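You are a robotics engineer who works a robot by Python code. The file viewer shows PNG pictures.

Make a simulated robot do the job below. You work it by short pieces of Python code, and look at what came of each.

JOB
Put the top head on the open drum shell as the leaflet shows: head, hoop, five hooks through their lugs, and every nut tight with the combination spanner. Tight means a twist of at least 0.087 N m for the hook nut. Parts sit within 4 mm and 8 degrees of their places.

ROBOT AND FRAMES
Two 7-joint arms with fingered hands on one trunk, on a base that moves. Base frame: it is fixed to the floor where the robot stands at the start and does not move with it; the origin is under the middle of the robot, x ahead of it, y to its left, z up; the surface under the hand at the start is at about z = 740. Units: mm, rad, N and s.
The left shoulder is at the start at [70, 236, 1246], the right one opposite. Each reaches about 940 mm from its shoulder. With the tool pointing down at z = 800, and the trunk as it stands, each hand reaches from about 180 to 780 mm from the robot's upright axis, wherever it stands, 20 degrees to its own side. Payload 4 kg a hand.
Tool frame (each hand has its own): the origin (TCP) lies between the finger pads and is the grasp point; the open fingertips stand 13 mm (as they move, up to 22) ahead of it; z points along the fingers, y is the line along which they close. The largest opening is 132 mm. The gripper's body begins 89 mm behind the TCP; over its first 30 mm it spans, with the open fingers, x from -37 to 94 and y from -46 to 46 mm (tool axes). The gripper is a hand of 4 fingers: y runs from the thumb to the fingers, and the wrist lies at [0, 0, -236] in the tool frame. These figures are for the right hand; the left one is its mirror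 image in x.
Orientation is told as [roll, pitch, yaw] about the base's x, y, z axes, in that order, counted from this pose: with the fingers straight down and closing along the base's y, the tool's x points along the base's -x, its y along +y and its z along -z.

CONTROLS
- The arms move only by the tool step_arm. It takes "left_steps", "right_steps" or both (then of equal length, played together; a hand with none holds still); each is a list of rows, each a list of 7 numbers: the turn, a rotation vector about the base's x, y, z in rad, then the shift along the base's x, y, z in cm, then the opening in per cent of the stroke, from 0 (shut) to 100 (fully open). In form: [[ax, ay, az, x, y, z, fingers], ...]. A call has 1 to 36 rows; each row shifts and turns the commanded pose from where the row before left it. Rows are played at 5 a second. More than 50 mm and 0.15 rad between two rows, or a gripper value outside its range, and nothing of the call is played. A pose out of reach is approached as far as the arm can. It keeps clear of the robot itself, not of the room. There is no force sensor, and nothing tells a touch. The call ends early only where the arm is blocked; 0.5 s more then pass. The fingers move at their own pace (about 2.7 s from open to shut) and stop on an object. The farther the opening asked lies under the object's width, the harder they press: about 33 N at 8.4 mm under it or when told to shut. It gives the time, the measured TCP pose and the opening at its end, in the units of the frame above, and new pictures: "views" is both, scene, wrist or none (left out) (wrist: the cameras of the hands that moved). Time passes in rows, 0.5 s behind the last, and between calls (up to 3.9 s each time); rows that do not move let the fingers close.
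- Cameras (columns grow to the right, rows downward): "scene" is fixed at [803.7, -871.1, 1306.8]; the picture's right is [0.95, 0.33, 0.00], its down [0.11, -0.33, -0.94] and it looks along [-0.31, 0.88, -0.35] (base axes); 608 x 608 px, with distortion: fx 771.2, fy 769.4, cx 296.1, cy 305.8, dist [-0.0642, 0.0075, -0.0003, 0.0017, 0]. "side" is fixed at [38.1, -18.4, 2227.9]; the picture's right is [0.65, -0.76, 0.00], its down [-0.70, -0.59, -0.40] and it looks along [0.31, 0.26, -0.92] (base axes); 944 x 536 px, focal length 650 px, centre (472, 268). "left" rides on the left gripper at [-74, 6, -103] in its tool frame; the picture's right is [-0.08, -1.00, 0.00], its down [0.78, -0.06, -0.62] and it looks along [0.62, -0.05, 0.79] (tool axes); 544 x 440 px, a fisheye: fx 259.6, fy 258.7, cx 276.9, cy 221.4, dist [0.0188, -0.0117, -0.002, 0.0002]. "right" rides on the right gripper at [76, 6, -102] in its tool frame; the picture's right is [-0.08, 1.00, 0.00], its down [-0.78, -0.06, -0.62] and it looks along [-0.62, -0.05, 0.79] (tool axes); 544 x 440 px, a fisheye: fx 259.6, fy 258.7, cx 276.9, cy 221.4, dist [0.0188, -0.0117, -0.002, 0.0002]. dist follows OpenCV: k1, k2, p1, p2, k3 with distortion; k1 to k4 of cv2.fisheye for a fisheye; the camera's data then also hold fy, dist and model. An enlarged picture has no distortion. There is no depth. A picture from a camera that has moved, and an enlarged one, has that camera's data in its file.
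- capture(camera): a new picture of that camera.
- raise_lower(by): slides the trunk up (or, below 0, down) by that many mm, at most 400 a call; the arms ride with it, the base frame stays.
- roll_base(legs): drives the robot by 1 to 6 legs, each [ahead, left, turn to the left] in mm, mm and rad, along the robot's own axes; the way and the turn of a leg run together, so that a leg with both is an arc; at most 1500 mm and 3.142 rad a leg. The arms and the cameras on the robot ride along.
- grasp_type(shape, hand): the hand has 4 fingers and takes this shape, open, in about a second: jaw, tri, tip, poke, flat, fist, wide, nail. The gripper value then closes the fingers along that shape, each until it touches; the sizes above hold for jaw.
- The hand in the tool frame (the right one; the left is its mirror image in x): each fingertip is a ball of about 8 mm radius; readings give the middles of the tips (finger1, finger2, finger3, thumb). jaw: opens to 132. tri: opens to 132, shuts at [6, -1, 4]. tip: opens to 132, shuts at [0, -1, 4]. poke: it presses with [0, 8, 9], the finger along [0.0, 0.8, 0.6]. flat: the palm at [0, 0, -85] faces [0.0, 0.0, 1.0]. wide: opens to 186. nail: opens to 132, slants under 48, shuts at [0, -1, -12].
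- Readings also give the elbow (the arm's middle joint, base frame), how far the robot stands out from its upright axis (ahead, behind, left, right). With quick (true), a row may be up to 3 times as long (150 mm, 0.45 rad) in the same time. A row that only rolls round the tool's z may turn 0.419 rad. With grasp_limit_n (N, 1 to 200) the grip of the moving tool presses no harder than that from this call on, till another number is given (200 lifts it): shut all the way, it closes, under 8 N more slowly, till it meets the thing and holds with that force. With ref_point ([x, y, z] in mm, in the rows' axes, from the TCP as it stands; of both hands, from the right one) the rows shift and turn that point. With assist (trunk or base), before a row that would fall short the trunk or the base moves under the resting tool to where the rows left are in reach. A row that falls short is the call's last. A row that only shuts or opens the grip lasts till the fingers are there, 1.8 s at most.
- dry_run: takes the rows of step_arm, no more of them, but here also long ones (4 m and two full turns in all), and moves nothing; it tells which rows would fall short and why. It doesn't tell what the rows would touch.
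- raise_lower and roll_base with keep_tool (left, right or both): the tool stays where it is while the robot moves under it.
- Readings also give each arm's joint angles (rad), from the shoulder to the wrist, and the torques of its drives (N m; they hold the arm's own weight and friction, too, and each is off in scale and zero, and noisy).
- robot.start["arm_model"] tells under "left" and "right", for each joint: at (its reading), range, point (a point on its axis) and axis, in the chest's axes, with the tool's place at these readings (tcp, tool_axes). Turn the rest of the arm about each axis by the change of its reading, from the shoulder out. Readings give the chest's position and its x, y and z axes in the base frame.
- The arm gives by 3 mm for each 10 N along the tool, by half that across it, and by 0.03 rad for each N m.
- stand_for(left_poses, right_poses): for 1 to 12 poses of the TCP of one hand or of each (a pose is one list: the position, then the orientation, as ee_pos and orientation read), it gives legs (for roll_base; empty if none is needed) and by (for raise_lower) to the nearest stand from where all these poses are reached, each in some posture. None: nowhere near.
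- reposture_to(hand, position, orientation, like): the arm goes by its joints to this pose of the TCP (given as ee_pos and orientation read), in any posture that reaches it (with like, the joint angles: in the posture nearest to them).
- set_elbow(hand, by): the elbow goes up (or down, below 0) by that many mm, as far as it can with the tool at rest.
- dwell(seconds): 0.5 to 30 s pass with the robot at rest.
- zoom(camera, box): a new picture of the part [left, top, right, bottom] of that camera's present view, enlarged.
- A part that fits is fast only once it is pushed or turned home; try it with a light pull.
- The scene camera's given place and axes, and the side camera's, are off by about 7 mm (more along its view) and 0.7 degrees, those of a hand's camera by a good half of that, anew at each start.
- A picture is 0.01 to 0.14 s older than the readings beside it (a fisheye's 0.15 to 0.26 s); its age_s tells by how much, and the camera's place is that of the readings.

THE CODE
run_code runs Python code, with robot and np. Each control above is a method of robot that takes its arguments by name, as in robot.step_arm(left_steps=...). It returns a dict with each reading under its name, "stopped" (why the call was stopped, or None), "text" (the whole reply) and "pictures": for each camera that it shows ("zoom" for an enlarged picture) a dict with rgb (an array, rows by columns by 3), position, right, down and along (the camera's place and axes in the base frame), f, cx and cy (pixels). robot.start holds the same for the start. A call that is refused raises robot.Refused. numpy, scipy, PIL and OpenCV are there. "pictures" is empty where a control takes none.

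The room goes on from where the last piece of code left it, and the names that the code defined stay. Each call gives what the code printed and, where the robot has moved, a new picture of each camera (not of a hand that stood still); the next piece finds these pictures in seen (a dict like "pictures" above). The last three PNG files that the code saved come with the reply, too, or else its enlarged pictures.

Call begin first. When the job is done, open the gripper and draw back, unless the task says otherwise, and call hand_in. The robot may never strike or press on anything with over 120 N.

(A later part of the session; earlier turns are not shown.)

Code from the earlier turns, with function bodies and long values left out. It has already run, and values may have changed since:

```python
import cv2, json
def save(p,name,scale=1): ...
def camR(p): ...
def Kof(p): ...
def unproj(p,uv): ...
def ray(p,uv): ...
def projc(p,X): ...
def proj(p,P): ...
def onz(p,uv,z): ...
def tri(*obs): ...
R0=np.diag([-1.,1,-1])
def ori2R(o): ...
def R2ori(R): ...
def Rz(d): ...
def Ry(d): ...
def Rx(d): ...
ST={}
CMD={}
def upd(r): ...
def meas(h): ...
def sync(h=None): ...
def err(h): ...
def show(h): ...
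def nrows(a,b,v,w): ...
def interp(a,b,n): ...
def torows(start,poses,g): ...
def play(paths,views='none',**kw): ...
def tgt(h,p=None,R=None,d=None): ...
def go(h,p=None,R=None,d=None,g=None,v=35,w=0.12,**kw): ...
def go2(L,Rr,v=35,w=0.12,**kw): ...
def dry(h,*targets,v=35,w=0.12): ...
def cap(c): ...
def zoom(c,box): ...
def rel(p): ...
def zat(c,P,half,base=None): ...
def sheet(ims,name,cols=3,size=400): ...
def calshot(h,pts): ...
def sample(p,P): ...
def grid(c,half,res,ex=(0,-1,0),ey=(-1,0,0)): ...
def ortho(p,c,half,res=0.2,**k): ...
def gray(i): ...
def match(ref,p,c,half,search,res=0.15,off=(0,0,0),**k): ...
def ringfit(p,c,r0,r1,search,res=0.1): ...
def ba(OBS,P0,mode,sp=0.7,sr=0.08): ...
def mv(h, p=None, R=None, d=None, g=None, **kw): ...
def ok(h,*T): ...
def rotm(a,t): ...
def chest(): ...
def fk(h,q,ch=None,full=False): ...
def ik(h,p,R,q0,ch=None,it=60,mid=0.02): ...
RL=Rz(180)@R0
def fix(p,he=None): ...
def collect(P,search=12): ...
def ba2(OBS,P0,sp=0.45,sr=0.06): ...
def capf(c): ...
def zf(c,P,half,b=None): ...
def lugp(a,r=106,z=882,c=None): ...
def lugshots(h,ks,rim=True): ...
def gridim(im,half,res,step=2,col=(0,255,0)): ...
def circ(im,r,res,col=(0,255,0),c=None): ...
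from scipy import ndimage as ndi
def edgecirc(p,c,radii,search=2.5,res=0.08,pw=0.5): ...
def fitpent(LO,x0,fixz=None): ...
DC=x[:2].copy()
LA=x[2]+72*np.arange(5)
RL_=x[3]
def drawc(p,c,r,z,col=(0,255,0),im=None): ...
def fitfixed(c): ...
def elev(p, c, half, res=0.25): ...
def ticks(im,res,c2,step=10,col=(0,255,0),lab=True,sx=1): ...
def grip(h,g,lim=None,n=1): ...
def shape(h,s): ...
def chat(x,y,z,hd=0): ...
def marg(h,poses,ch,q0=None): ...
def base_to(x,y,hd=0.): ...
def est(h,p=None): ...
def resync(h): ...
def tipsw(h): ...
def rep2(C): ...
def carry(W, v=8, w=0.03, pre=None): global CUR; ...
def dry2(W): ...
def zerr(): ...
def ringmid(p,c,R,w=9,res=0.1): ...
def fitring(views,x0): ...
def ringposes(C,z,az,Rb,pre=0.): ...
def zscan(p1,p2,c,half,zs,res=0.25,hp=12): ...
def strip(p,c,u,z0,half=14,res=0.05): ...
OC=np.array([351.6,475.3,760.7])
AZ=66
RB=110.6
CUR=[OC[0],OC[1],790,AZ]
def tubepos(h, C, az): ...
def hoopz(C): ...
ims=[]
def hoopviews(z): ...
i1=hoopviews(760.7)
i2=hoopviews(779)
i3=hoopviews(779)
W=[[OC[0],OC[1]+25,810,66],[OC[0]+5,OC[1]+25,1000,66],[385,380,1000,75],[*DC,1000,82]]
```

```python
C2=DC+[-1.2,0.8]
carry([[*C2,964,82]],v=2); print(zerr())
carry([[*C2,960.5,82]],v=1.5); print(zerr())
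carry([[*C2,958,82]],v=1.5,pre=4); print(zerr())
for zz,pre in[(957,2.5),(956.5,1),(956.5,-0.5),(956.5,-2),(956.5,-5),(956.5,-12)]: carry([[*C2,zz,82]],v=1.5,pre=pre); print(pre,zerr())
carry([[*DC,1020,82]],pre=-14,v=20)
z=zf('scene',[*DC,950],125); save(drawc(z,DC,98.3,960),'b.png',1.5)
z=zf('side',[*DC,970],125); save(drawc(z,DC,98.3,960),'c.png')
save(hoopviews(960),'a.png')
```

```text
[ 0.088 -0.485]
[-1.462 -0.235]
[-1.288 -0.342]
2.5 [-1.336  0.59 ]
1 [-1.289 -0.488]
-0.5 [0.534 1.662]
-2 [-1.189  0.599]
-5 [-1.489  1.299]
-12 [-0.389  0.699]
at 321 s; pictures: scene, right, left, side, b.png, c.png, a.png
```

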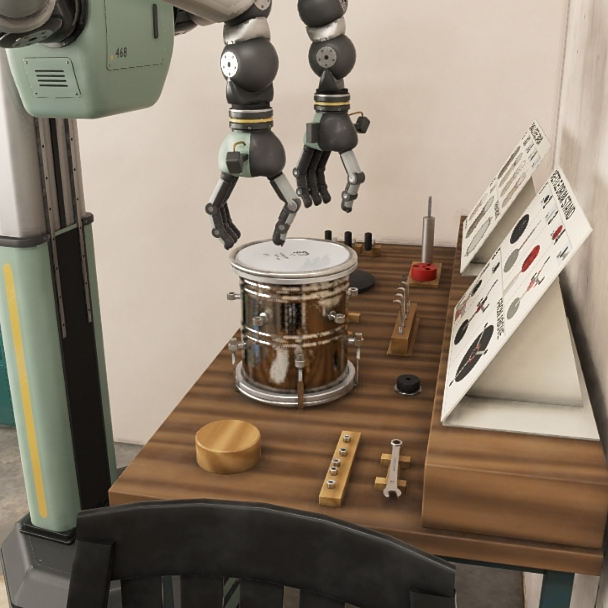

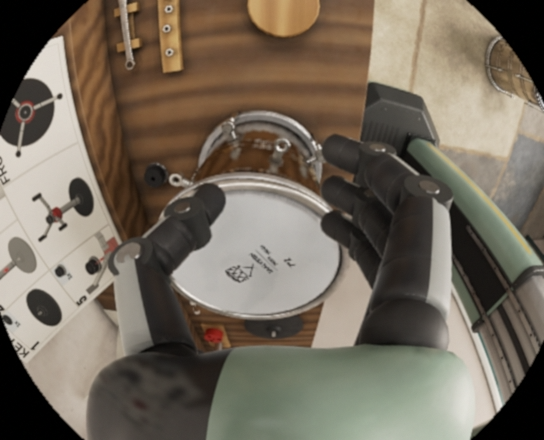

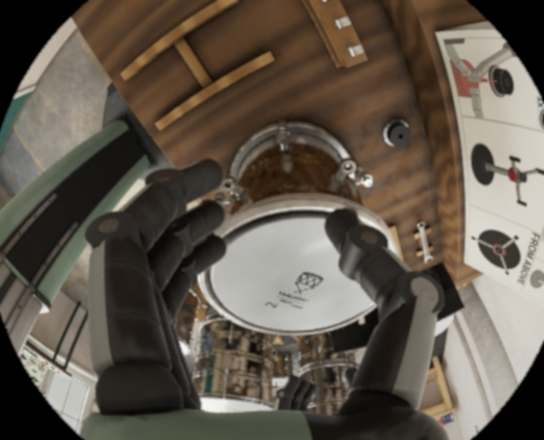

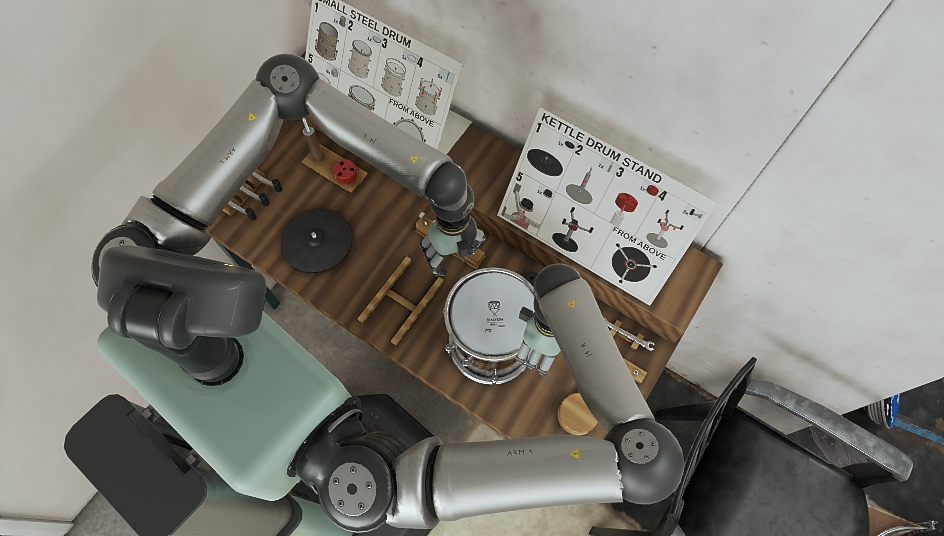

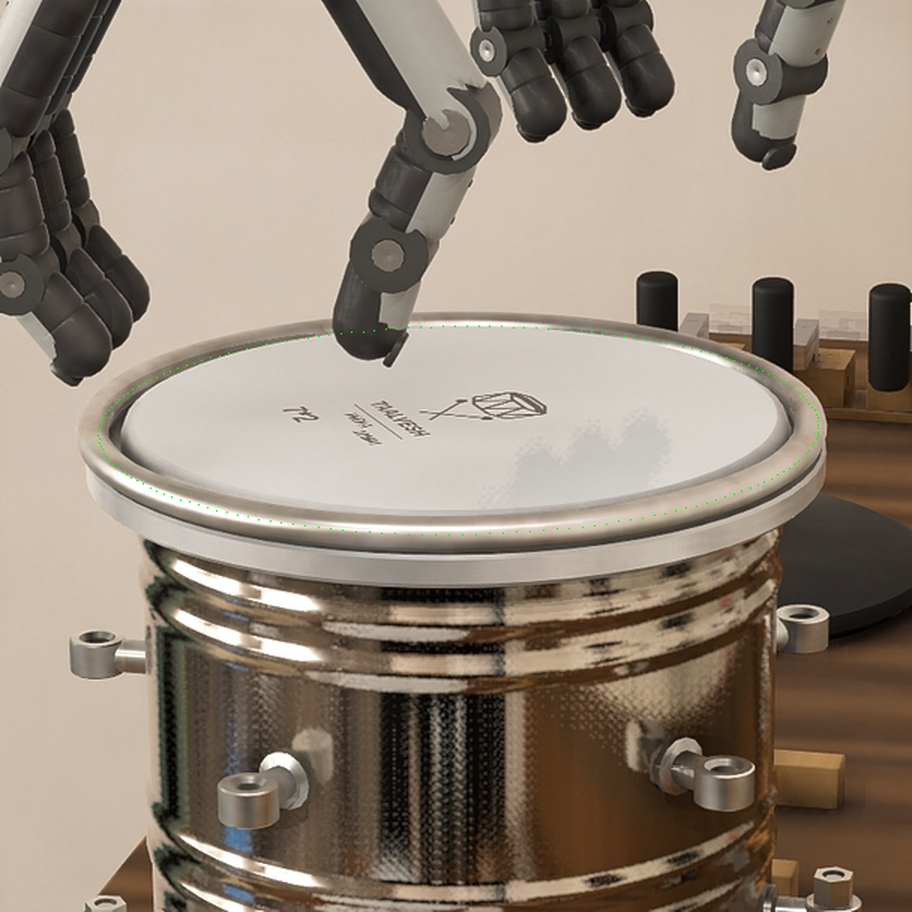

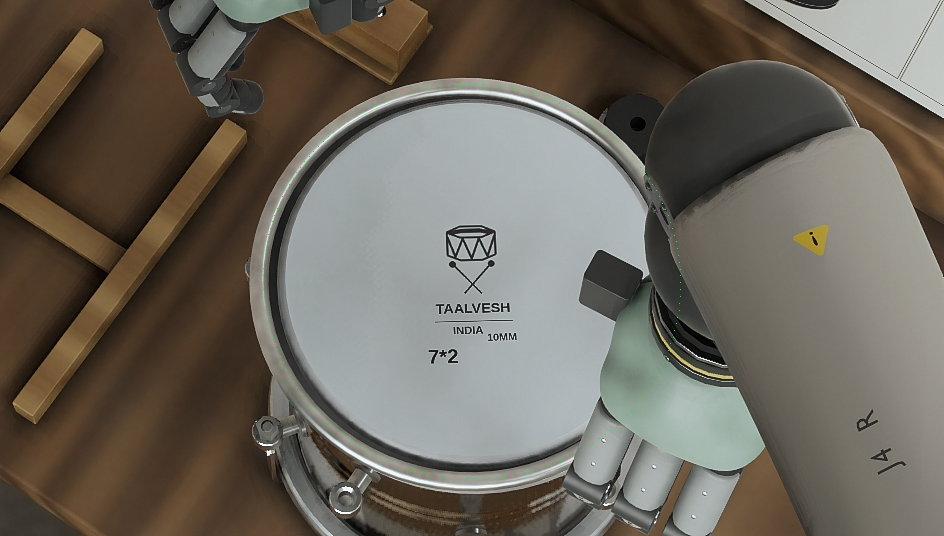

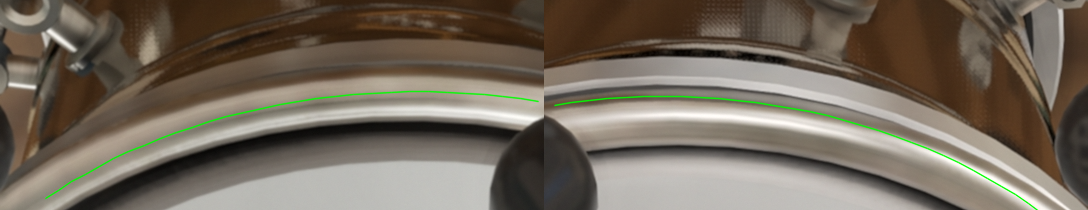

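```python
carry([[*DC,975,82]],pre=-8,v=15); resync('left'); resync('right')
carry([[*DC,961.5,82]],pre=-6,v=5); resync('left'); resync('right')
for pre in[-3,-1.5,0,1]: carry([CUR],pre=pre); rep2(DC)
for pre in[-2,-8]: carry([CUR],pre=pre)
carry([[*DC,1030,82]],pre=-14,v=20)
go2(tgt('left',[470,480,1060]),tgt('right',[400,20,1060]))
z=zf('side',[*DC,960],125); save(circ(ortho(z,[*DC,960.5],112,0.25),[94,102.6],0.25),'c.png')
z=zf('scene',[*DC,950],125); save(drawc(z,DC,98.3,960),'b.png',1.5)
```

```text
left err [-0.107 -0.244  0.536] [-0.231 -0.075  0.082] r [114.351 114.211] z [962.253 963.389] [[22.4, 33.5, 4.5], [-0.7, -34.9, 3.5]] 50.0
right err [0.639 0.03  0.949] [ 0.022 -0.112  0.013] r [113.586 113.618] z [962.234 963.369] [[-22.6, 32.5, 4.9], [-0.2, -35.1, 3.9]] 49.6
left err [ 0.002  0.091 -0.514] [-0.231 -0.075  0.082] r [113.237 113.138] z [961.203 962.339] [[22.4, 33.5, 4.5], [-0.7, -34.9, 3.5]] 50.0
right err [0.269 0.307 1.21 ] [-0.02   0.405  0.013] r [112.092 111.853] z [962.811 963.315] [[-22.6, 32.5, 4.9], [-0.2, -35.1, 3.9]] 49.6
left err [-0.797  0.445  0.165] [-0.155 -0.178  0.082] r [112.317 111.681] z [961.803 963.054] [[22.4, 33.5, 4.5], [-0.7, -34.9, 3.5]] 50.0
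right err [0.38  0.971 1.885] [-0.133  0.383  0.013] r [110.03  109.815] z [963.44 963.99] [[-22.6, 32.5, 4.9], [-0.2, -35.1, 3.9]] 49.6
left err [-0.104  0.759  0.012] [-0.129 -0.127  0.082] r [111.832 111.327] z [960.881 962.866] [[22.9, 34.6, 5.3], [-0.7, -34.9, 3.5]] 50.0
right err [0.941 0.381 2.185] [-0.133  0.383  0.013] r [110.178 109.564] z [963.451 964.29 ] [[-22.8, 34.1, 5.2], [-0.2, -35.1, 3.9]] 49.6
at 329 s; pictures: scene, right, left, side, c.png, b.png
```

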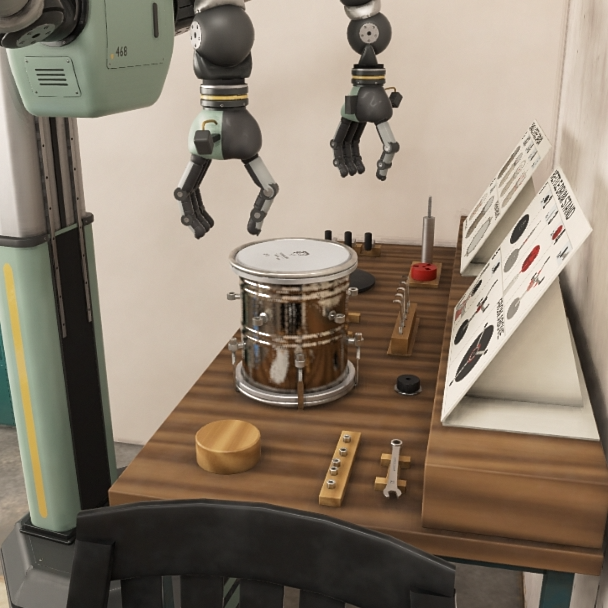

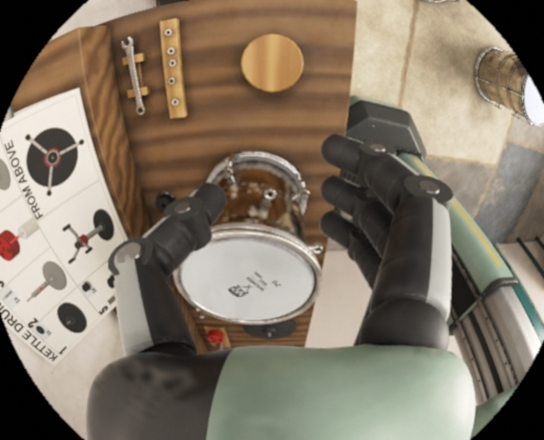

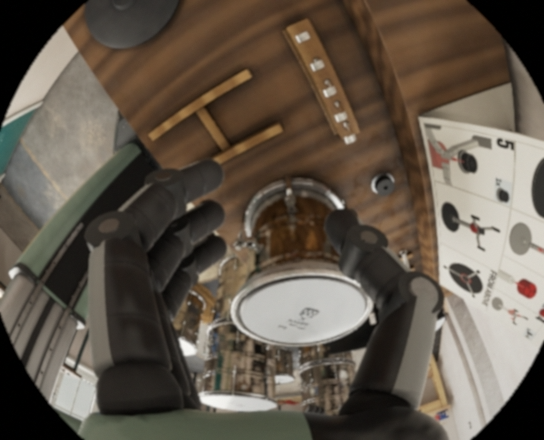

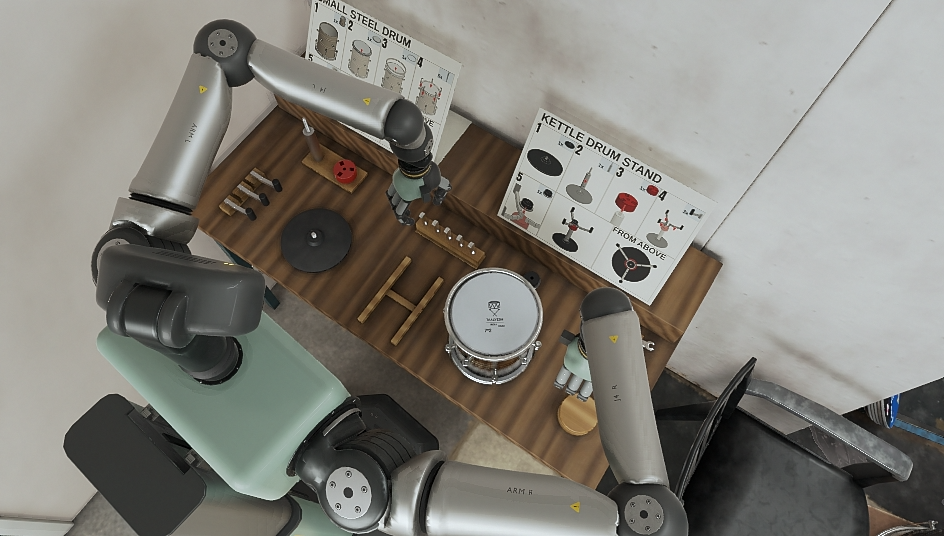

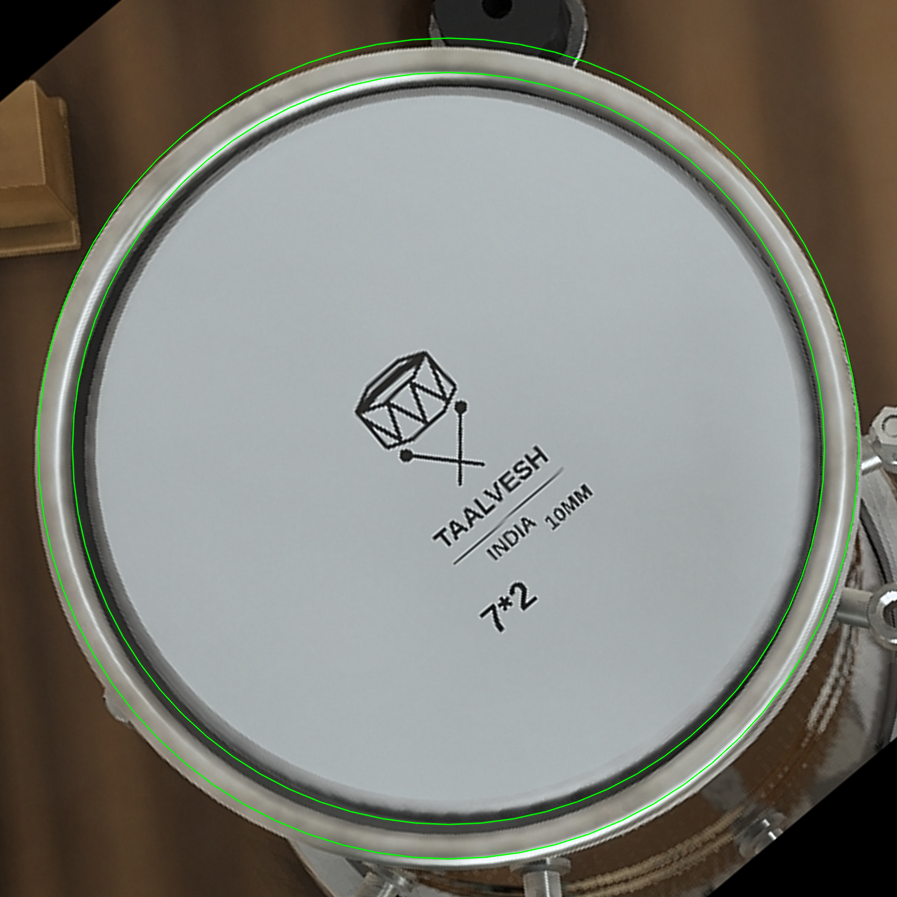

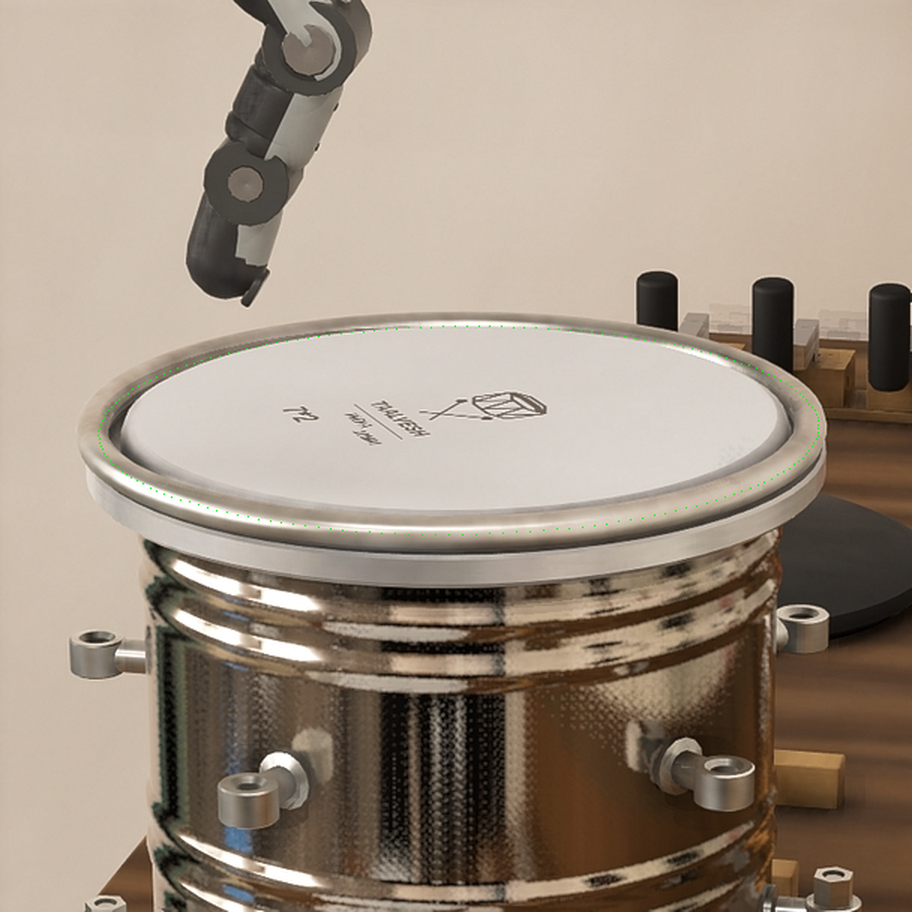

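```python
P=ringposes(DC,1030,10,RB,-12)['right']; mv('right',[330,100,1040],P[1]); mv('right',*P)
mv('right',*ringposes(DC,968,10,RB,-10)['right'],v=15); resync('right')
go('right',*ringposes(DC,961,10,RB,-6)['right'],v=5); resync('right')
cr=np.array([*DC,961.])+102.6*np.array([0.944,0.33,0])
def hoopedge():
    z=zf('scene',cr,20); im=ortho(z,cr,(8,1.5),0.05,ex=(0.944,0.33,0),ey=(0,0,-1)); s=im.astype(float).mean(0)[:,2]
    return (np.argmin(ndi.gaussian_filter1d(s,6,order=1))-160)*0.05
e0=hoopedge(); print(e0)
for pre in[-4,-3,-2,-1,-0.5,0,0.5,1,1.5]:
    go('right',*ringposes(DC,961,10,RB,pre)['right']); e=hoopedge(); print(pre,e,est('right')[0]-CMD['right'][0])
    if e-e0>1.3: break
go('right',*ringposes(DC,961,10,RB,-8)['right'],v=5); go('right',*ringposes(DC,1040,10,RB,-12)['right']); mv('right',[380,20,1060])
z=zf('side',[*DC,960],125); save(circ(ortho(z,[*DC,960.5],112,0.25),[94,102.6],0.25),'c.png')
```

```text
-2.45
-4 -2.45 [ 0.76  -0.303 -0.522]
-3 -2.45 [-0.776 -1.167 -0.401]
-2 -2.35 [-0.111 -1.001 -1.057]
-1 -0.45 [ 0.339 -0.929 -0.066]
at 342 s; pictures: scene, right, side, c.png
```

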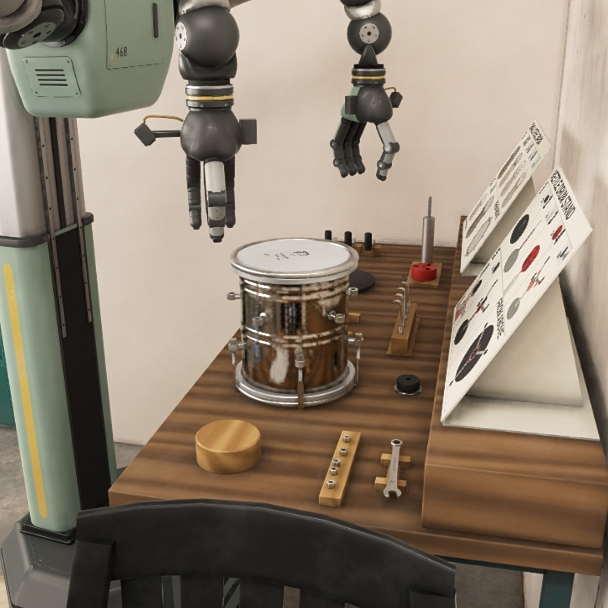

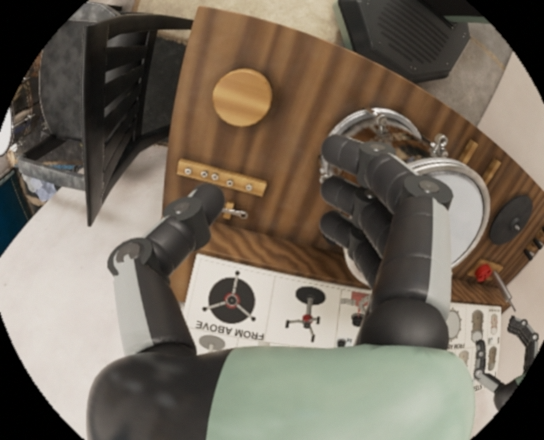

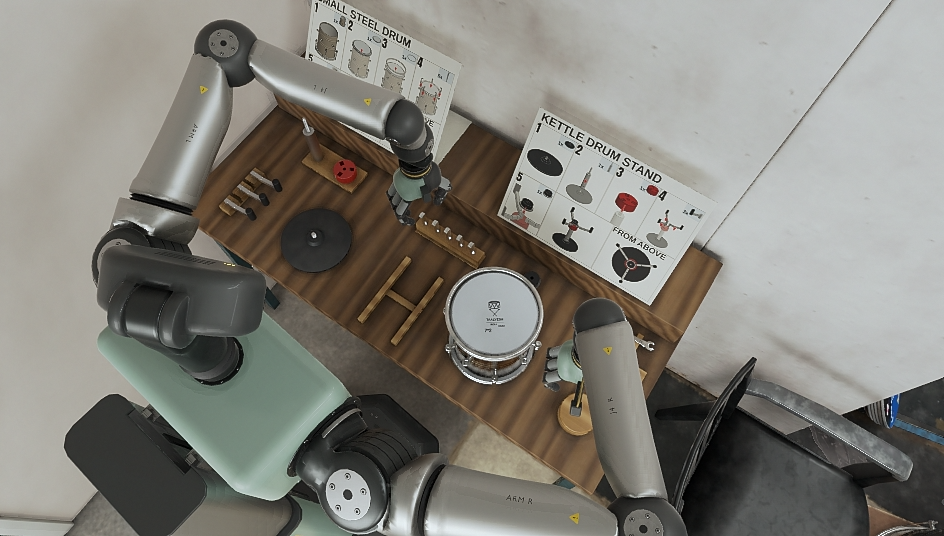

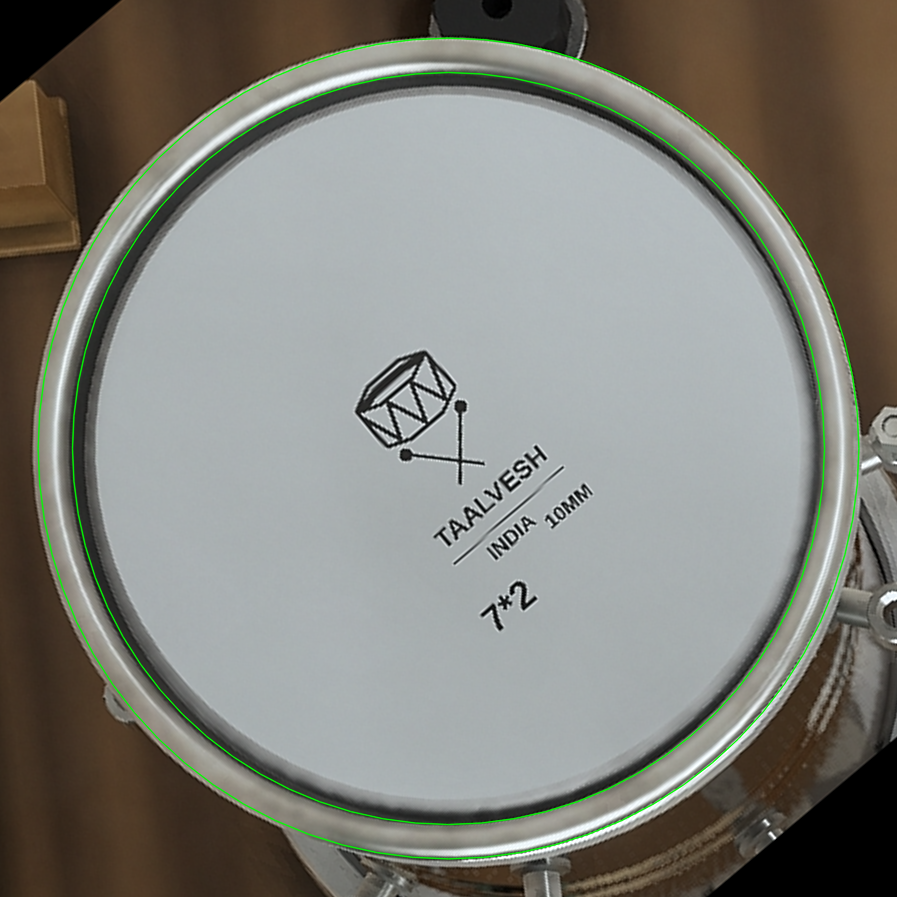

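```python
mv('left',[470,480,1040],Rz(120)@R0); mv('left',[470,470,1000],RL)
grip('left',100,n=2)
HV=[]
for p,R in [([540,465,930],RL),([500,465,880],Ry(-30)@RL),([600,500,950],Rz(-60)@RL)]:
    if ok('left',(p,R)):
        mv('left',p,R); HV.append(zf('left',[572,465,815],85))
mv('left',[500,480,1000],RL)
HV.append(zf('scene',[572,465,815],70)); HV.append(zf('side',[572,465,815],85))
sheet(HV[:4],'a.png',2,544); save(HV[4],'b.png')
```

```text
at 356 s; pictures: scene, left, side, a.png, b.png
```

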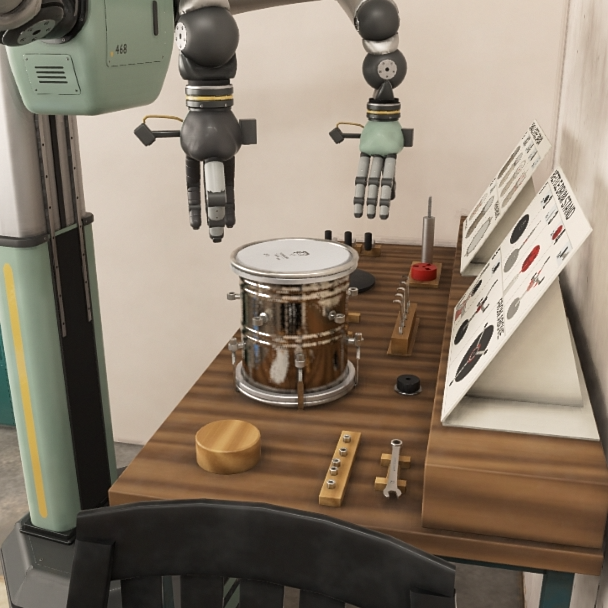

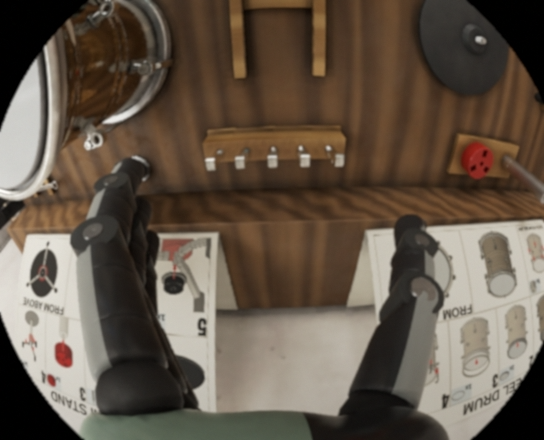

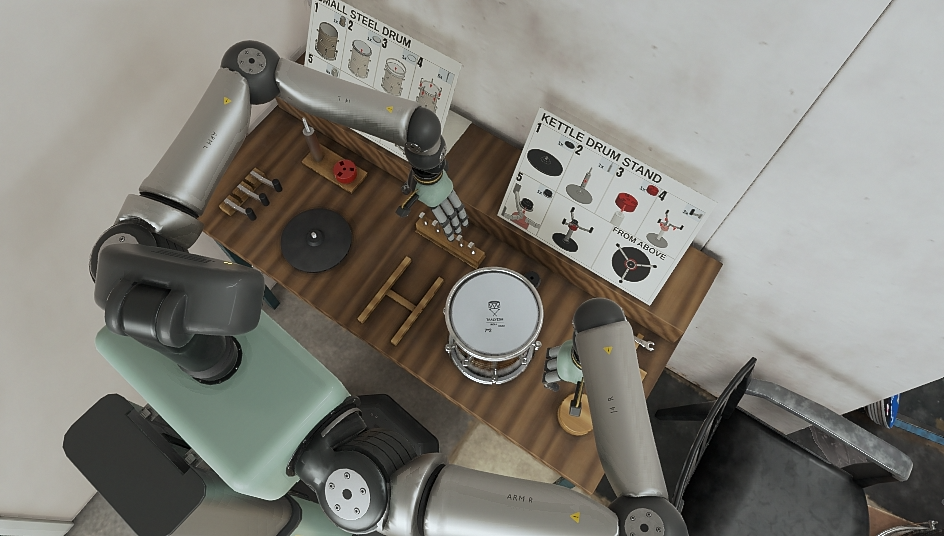

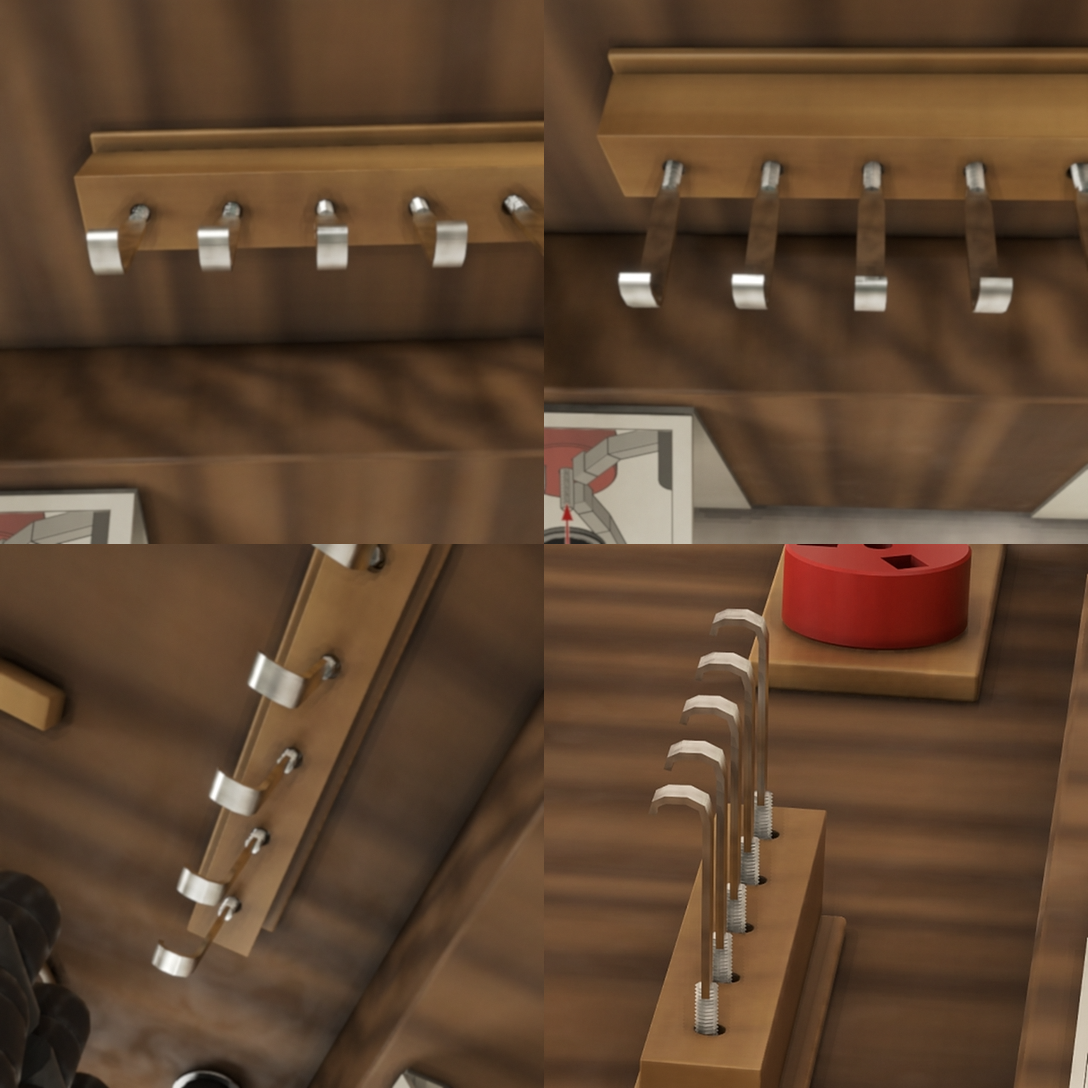

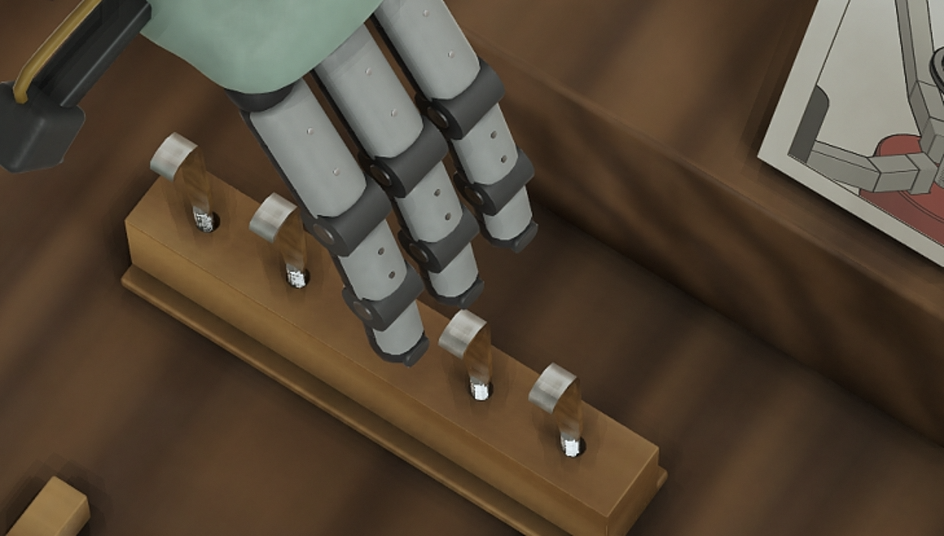

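```python
a0=[(106,250),(214,248),(332,247),(451,244)]; a1=[(94,290),(205,291),(327,293),(451,295)]; a2=[(174,418),(200,342),(235,248),(277,137)]
b0=[(141,213),(232,211),(325,208),(419,205)]; b1=[(129,168),(227,169),(329,169),(431,169)]; b2=[(229,364),(258,297),(289,218),(328,124)]
for k in range(4):
    print(k,'top',tri((HV[0],a0[k]),(HV[1],a1[k]),(HV[2],a2[k])),'hole',tri((HV[0],b0[k]),(HV[1],b1[k]),(HV[2],b2[k])))
E1=np.array([np.cos(np.radians(5)),np.sin(np.radians(5)),0])
Xt=tri((HV[0],a0[0]),(HV[1],a1[0]),(HV[2],a2[0]))[0]
z=zf('scene',Xt,25)
def mmgrid(im,res,c2,step=5): return ticks(im,res,c2,step)
i1=mmgrid(ortho(z,Xt-[0,4.5,5],20,0.08,ex=E1,ey=(0,0,-1)),0.08,Xt[2]-5)
Xt3=tri((HV[0],a0[3]),(HV[1],a1[3]),(HV[2],a2[3]))[0]
i2=mmgrid(ortho(HV[2],Xt3+[0,4.5,-5],20,0.08,ex=E1,ey=(0,0,-1)),0.08,Xt3[2]-5)
save(np.hstack([i1,i2]),'a.png')
# bottom hook, for its length
Pl=lugp(LA[2]+36,RL_,790); z=zf('scene',Pl,55); save(ticks(elev(z,Pl,(25,55),0.12),0.12,790),'b.png')
```

```text
0 top (array([549.372, 409.851, 833.118]), [1.99, 1.33, 0.92]) hole (array([557.739, 411.47 , 779.022]), [2.22, 1.28, 1.18])
1 top (array([545.73 , 443.707, 832.773]), [2.0, 1.16, 1.25]) hole (array([554.841, 446.069, 777.998]), [1.88, 1.09, 1.01])
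2 top (array([542.375, 480.344, 832.49 ]), [2.09, 1.14, 1.36]) hole (array([550.928, 481.576, 777.613]), [1.8, 1.01, 1.01])
3 top (array([538.716, 516.889, 832.326]), [1.88, 1.35, 1.21]) hole (array([547.61 , 517.568, 776.24 ]), [1.53, 0.99, 1.04])
at 356 s; pictures: a.png, b.png
```

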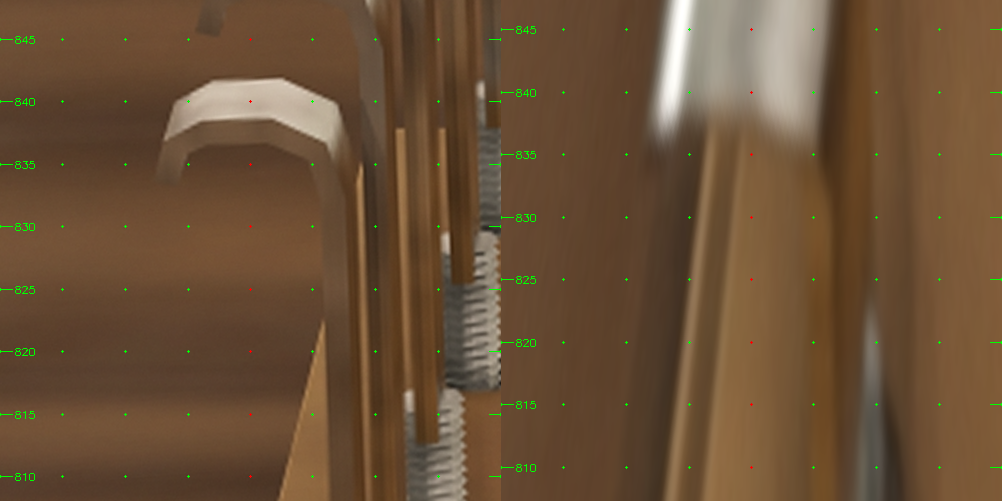

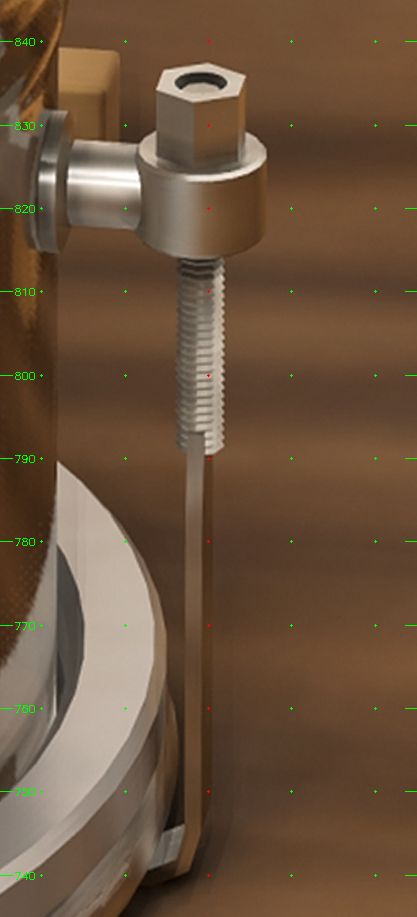

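```python
SETT={'t':-1}
def settle():
    if SETT['t']!=ST['time_s']: upd(robot.dwell(seconds=0.5)); SETT['t']=ST['time_s']
def capf(c): settle(); return fix(cap(c))
def zf(c,P,half,b=None):
    settle(); b=b if b is not None else capf(c)
    z=zat(c,P,half,b); return None if z is None else fix(z)
def resync(h): settle(); CMD[h]=est(h)
shape('left','tip'); grip('left',40,n=2)
HV=[]
mv('left',[500,480,950],Rz(90)@R0)
for p,R in [([560,470,930],Rz(5)@R0),([500,470,900],Rz(5)@R0),([545,440,900],Rz(60)@R0)]:
    if ok('left',(p,R)):
        mv('left',p,R); HV.append(zf('left',[545,480,835],90)); print(HV[-1]['position'])
HV.append(zf('side',[545,480,835],90))
save(np.vstack([ticks(ortho(v,[545,480,838],(90,18),0.15),0.15,0,lab=False) for v in HV]),'a.png')
```

```text
[ 639.528  484.037 1028.514]
[577.971 484.23  999.824]
[ 579.426  511.441 1000.31 ]
at 369 s; pictures: scene, left, side, a.png
```

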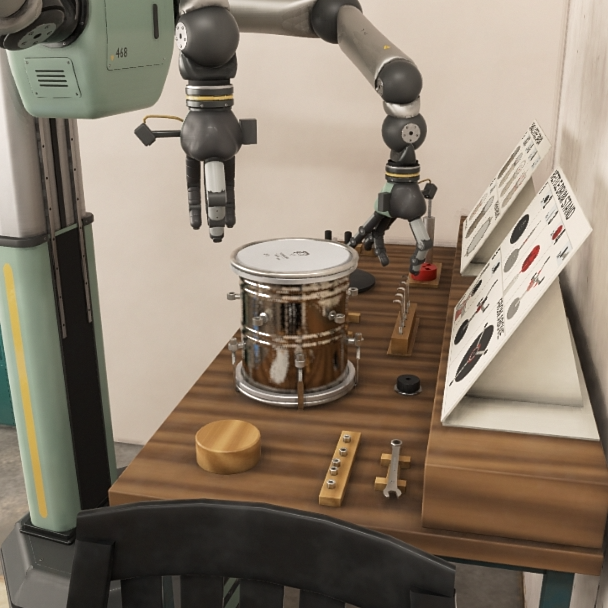

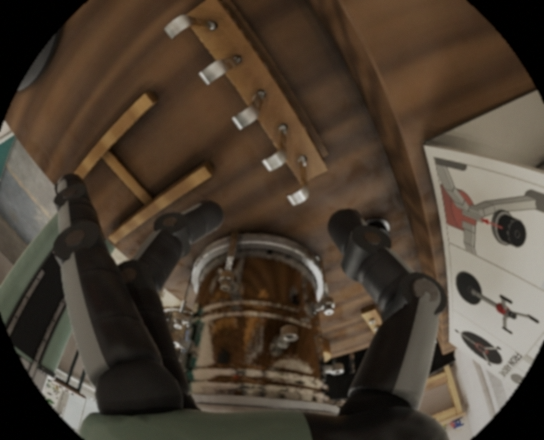

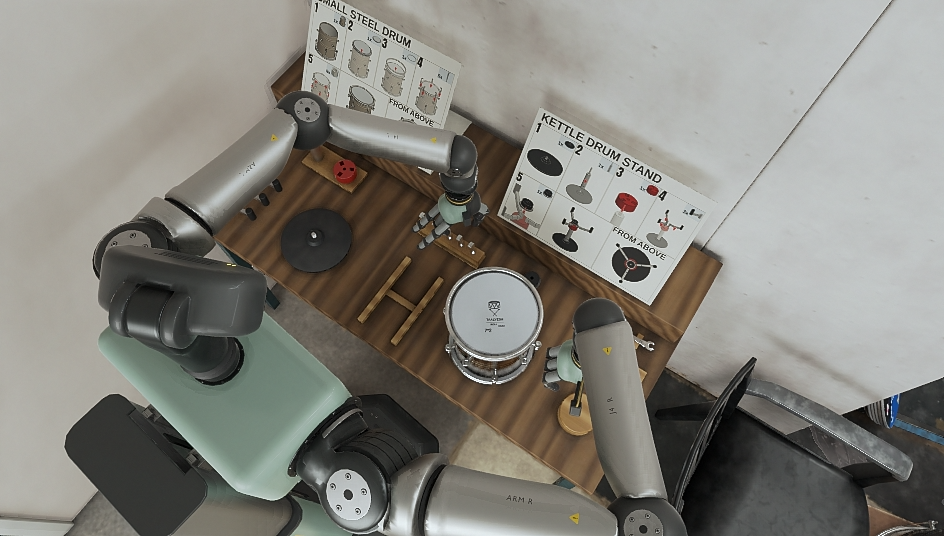

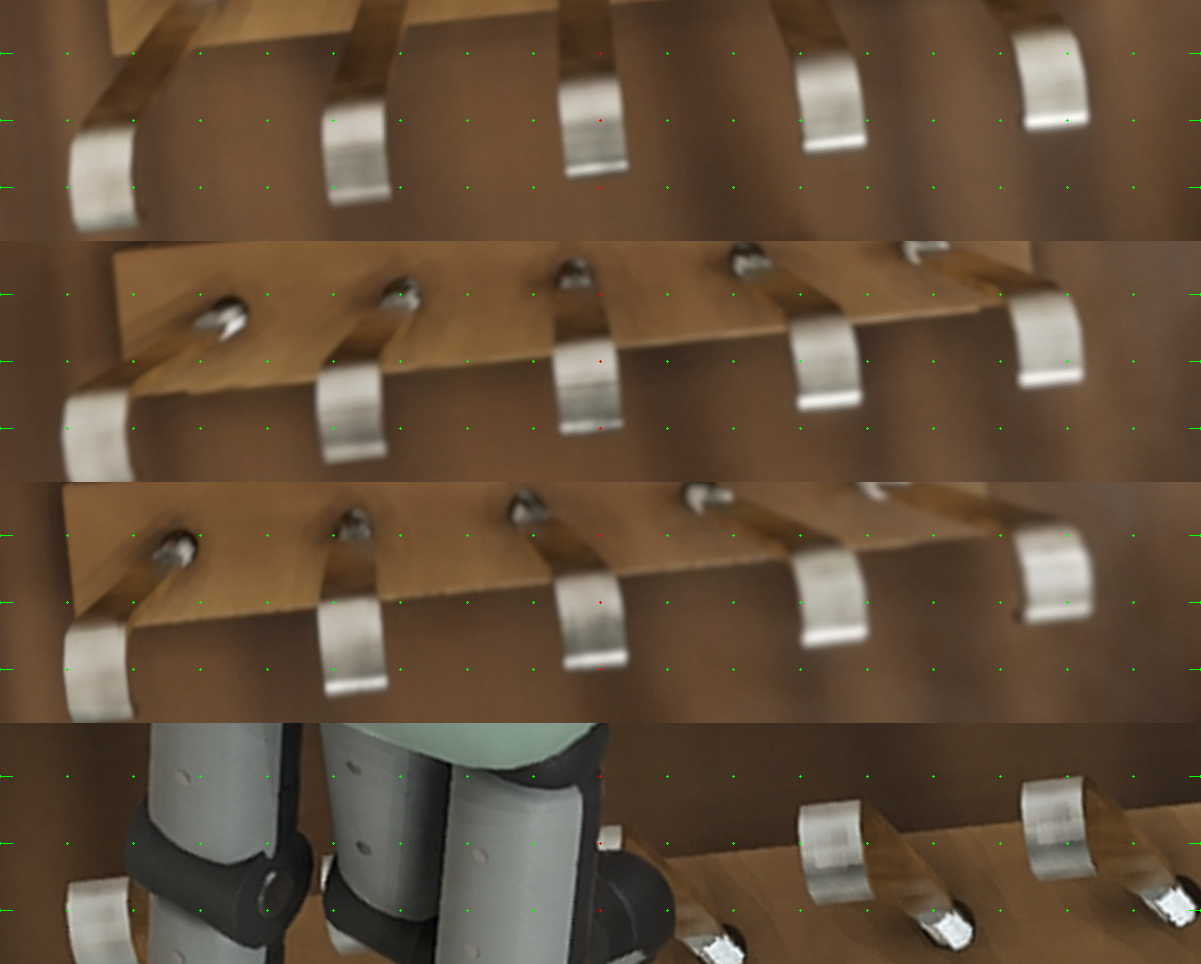

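```python
HK=np.array([[549.1,411.8],[545.8,445.5],[542.1,481.4],[538.2,517.3],[534.0,555.5]])
PIN=np.array([0,0,4.5])   # pinch point in the tool frame
def pose_at(P,R,off=PIN): return (np.array(P,float)-R@off,R)
def fine(h,T,v=5,tol=0.5,n=2):
    go(h,*T,v=v)
    for i in range(n):
        settle(); e=est(h)[0]-T[0]
        if np.linalg.norm(e)<tol: break
        CMD[h]=(CMD[h][0]+0.7*e,meas(h)[1]); go(h,*T,v=v)
    settle(); return est(h)[0]-T[0]
def toolview(h,half=22,c=PIN):
    settle(); t,R=est(h); return zf(h,t+R@np.array(c,float),half)
RH=Rz(5.5)@R0
def hookpin(k): return np.array([*HK[k],835.8])+4.5*E1
P=hookpin(0)
mv('left',*pose_at(P+[0,0,50],RH)); grip('left',14,n=2); resync('left')
print(fine('left',pose_at(P+[0,0,15],RH),v=10)); print(fine('left',pose_at(P,RH),v=4)); show('left'); print(ST['left_fingertips'])
sheet([toolview('left',30),zf('scene',P,40)],'a.png',2,544)
```

```text
[ 1.124  0.588 -0.546]
[-0.37  -0.448 -0.446]
left pos [553.3 411.4 839.4] ori [0.    0.057 5.615] w 18.5 err [-0.283 -0.792 -0.9  ] [-0.006  0.057  0.115] q [ 1.489 -0.021 -2.246  0.962 -0.946  0.29  -1.929]
[[-22.8, 103.4, -12.9], [0.4, 17.1, 5.1], [23.0, 101.0, -11.0], [-0.4, -18.0, 2.8]]
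at 382 s; pictures: scene, left, side, a.png
```

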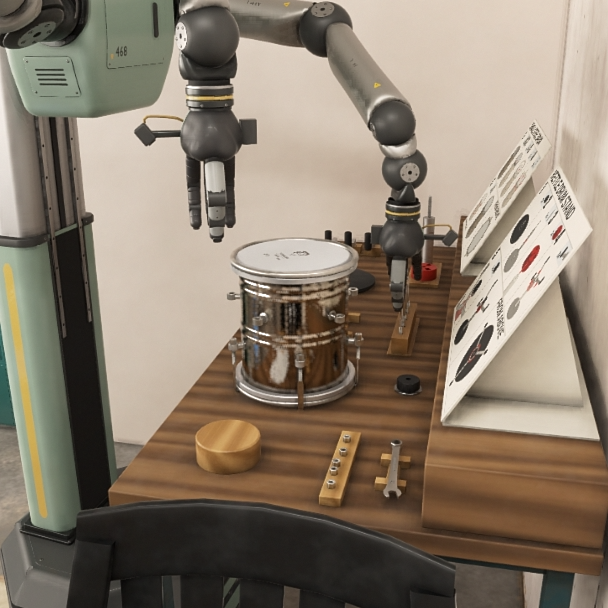

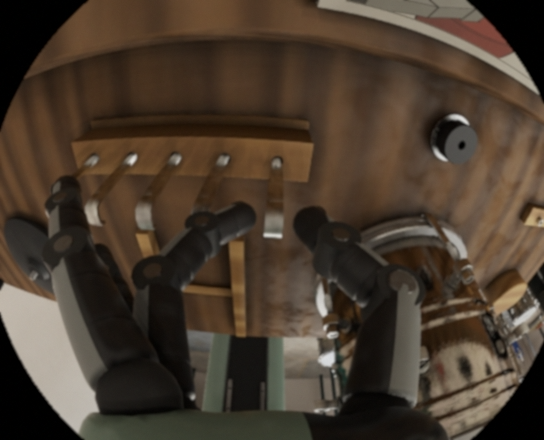

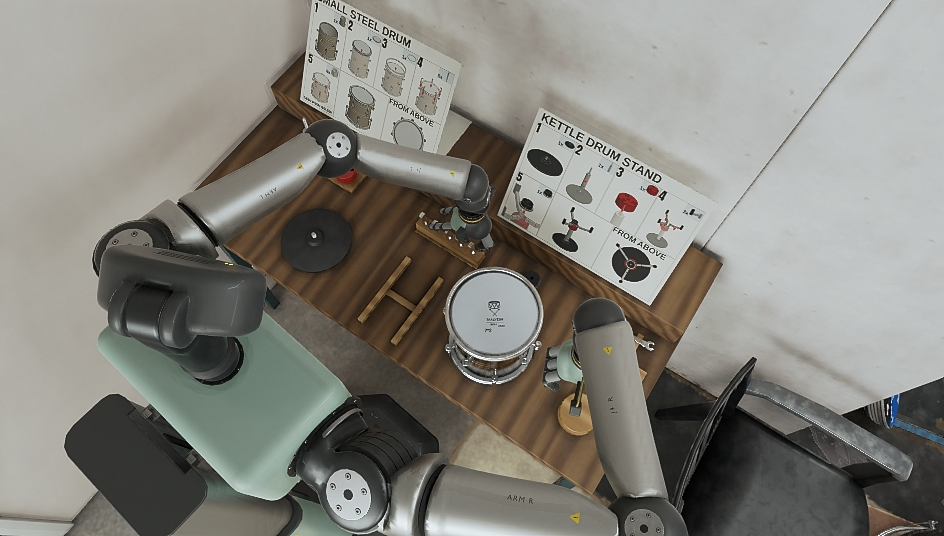

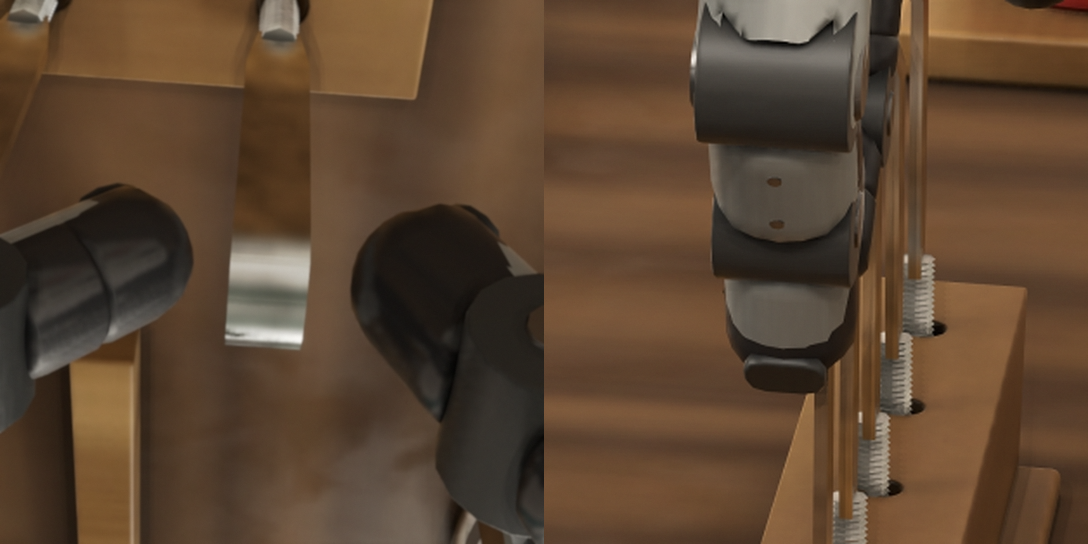

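```python
grip('left',0,lim=8,n=3); print(ST['left_grip_width'],ST['left_fingertips'])
i1=toolview('left',30)
go('left',d=[0,0,8],v=3); go('left',d=[0,0,42],v=6); print(ST['left_grip_width'],err('left'))
i2=toolview('left',45,[0,0,40]); t=est('left')[0]
i3=zf('scene',t-[0,0,45],60)
sheet([i1,i2,i3],'a.png',3,500)
```

```text
6.4 [[-22.8, 92.3, -4.2], [-0.8, 8.4, 5.0], [22.9, 91.3, -2.9], [0.3, -11.7, 3.1]]
6.4 (array([-1.483, -0.892,  1.3  ]), array([-0.12 ,  0.046,  0.115]))
at 387 s; pictures: scene, left, side, a.png
```

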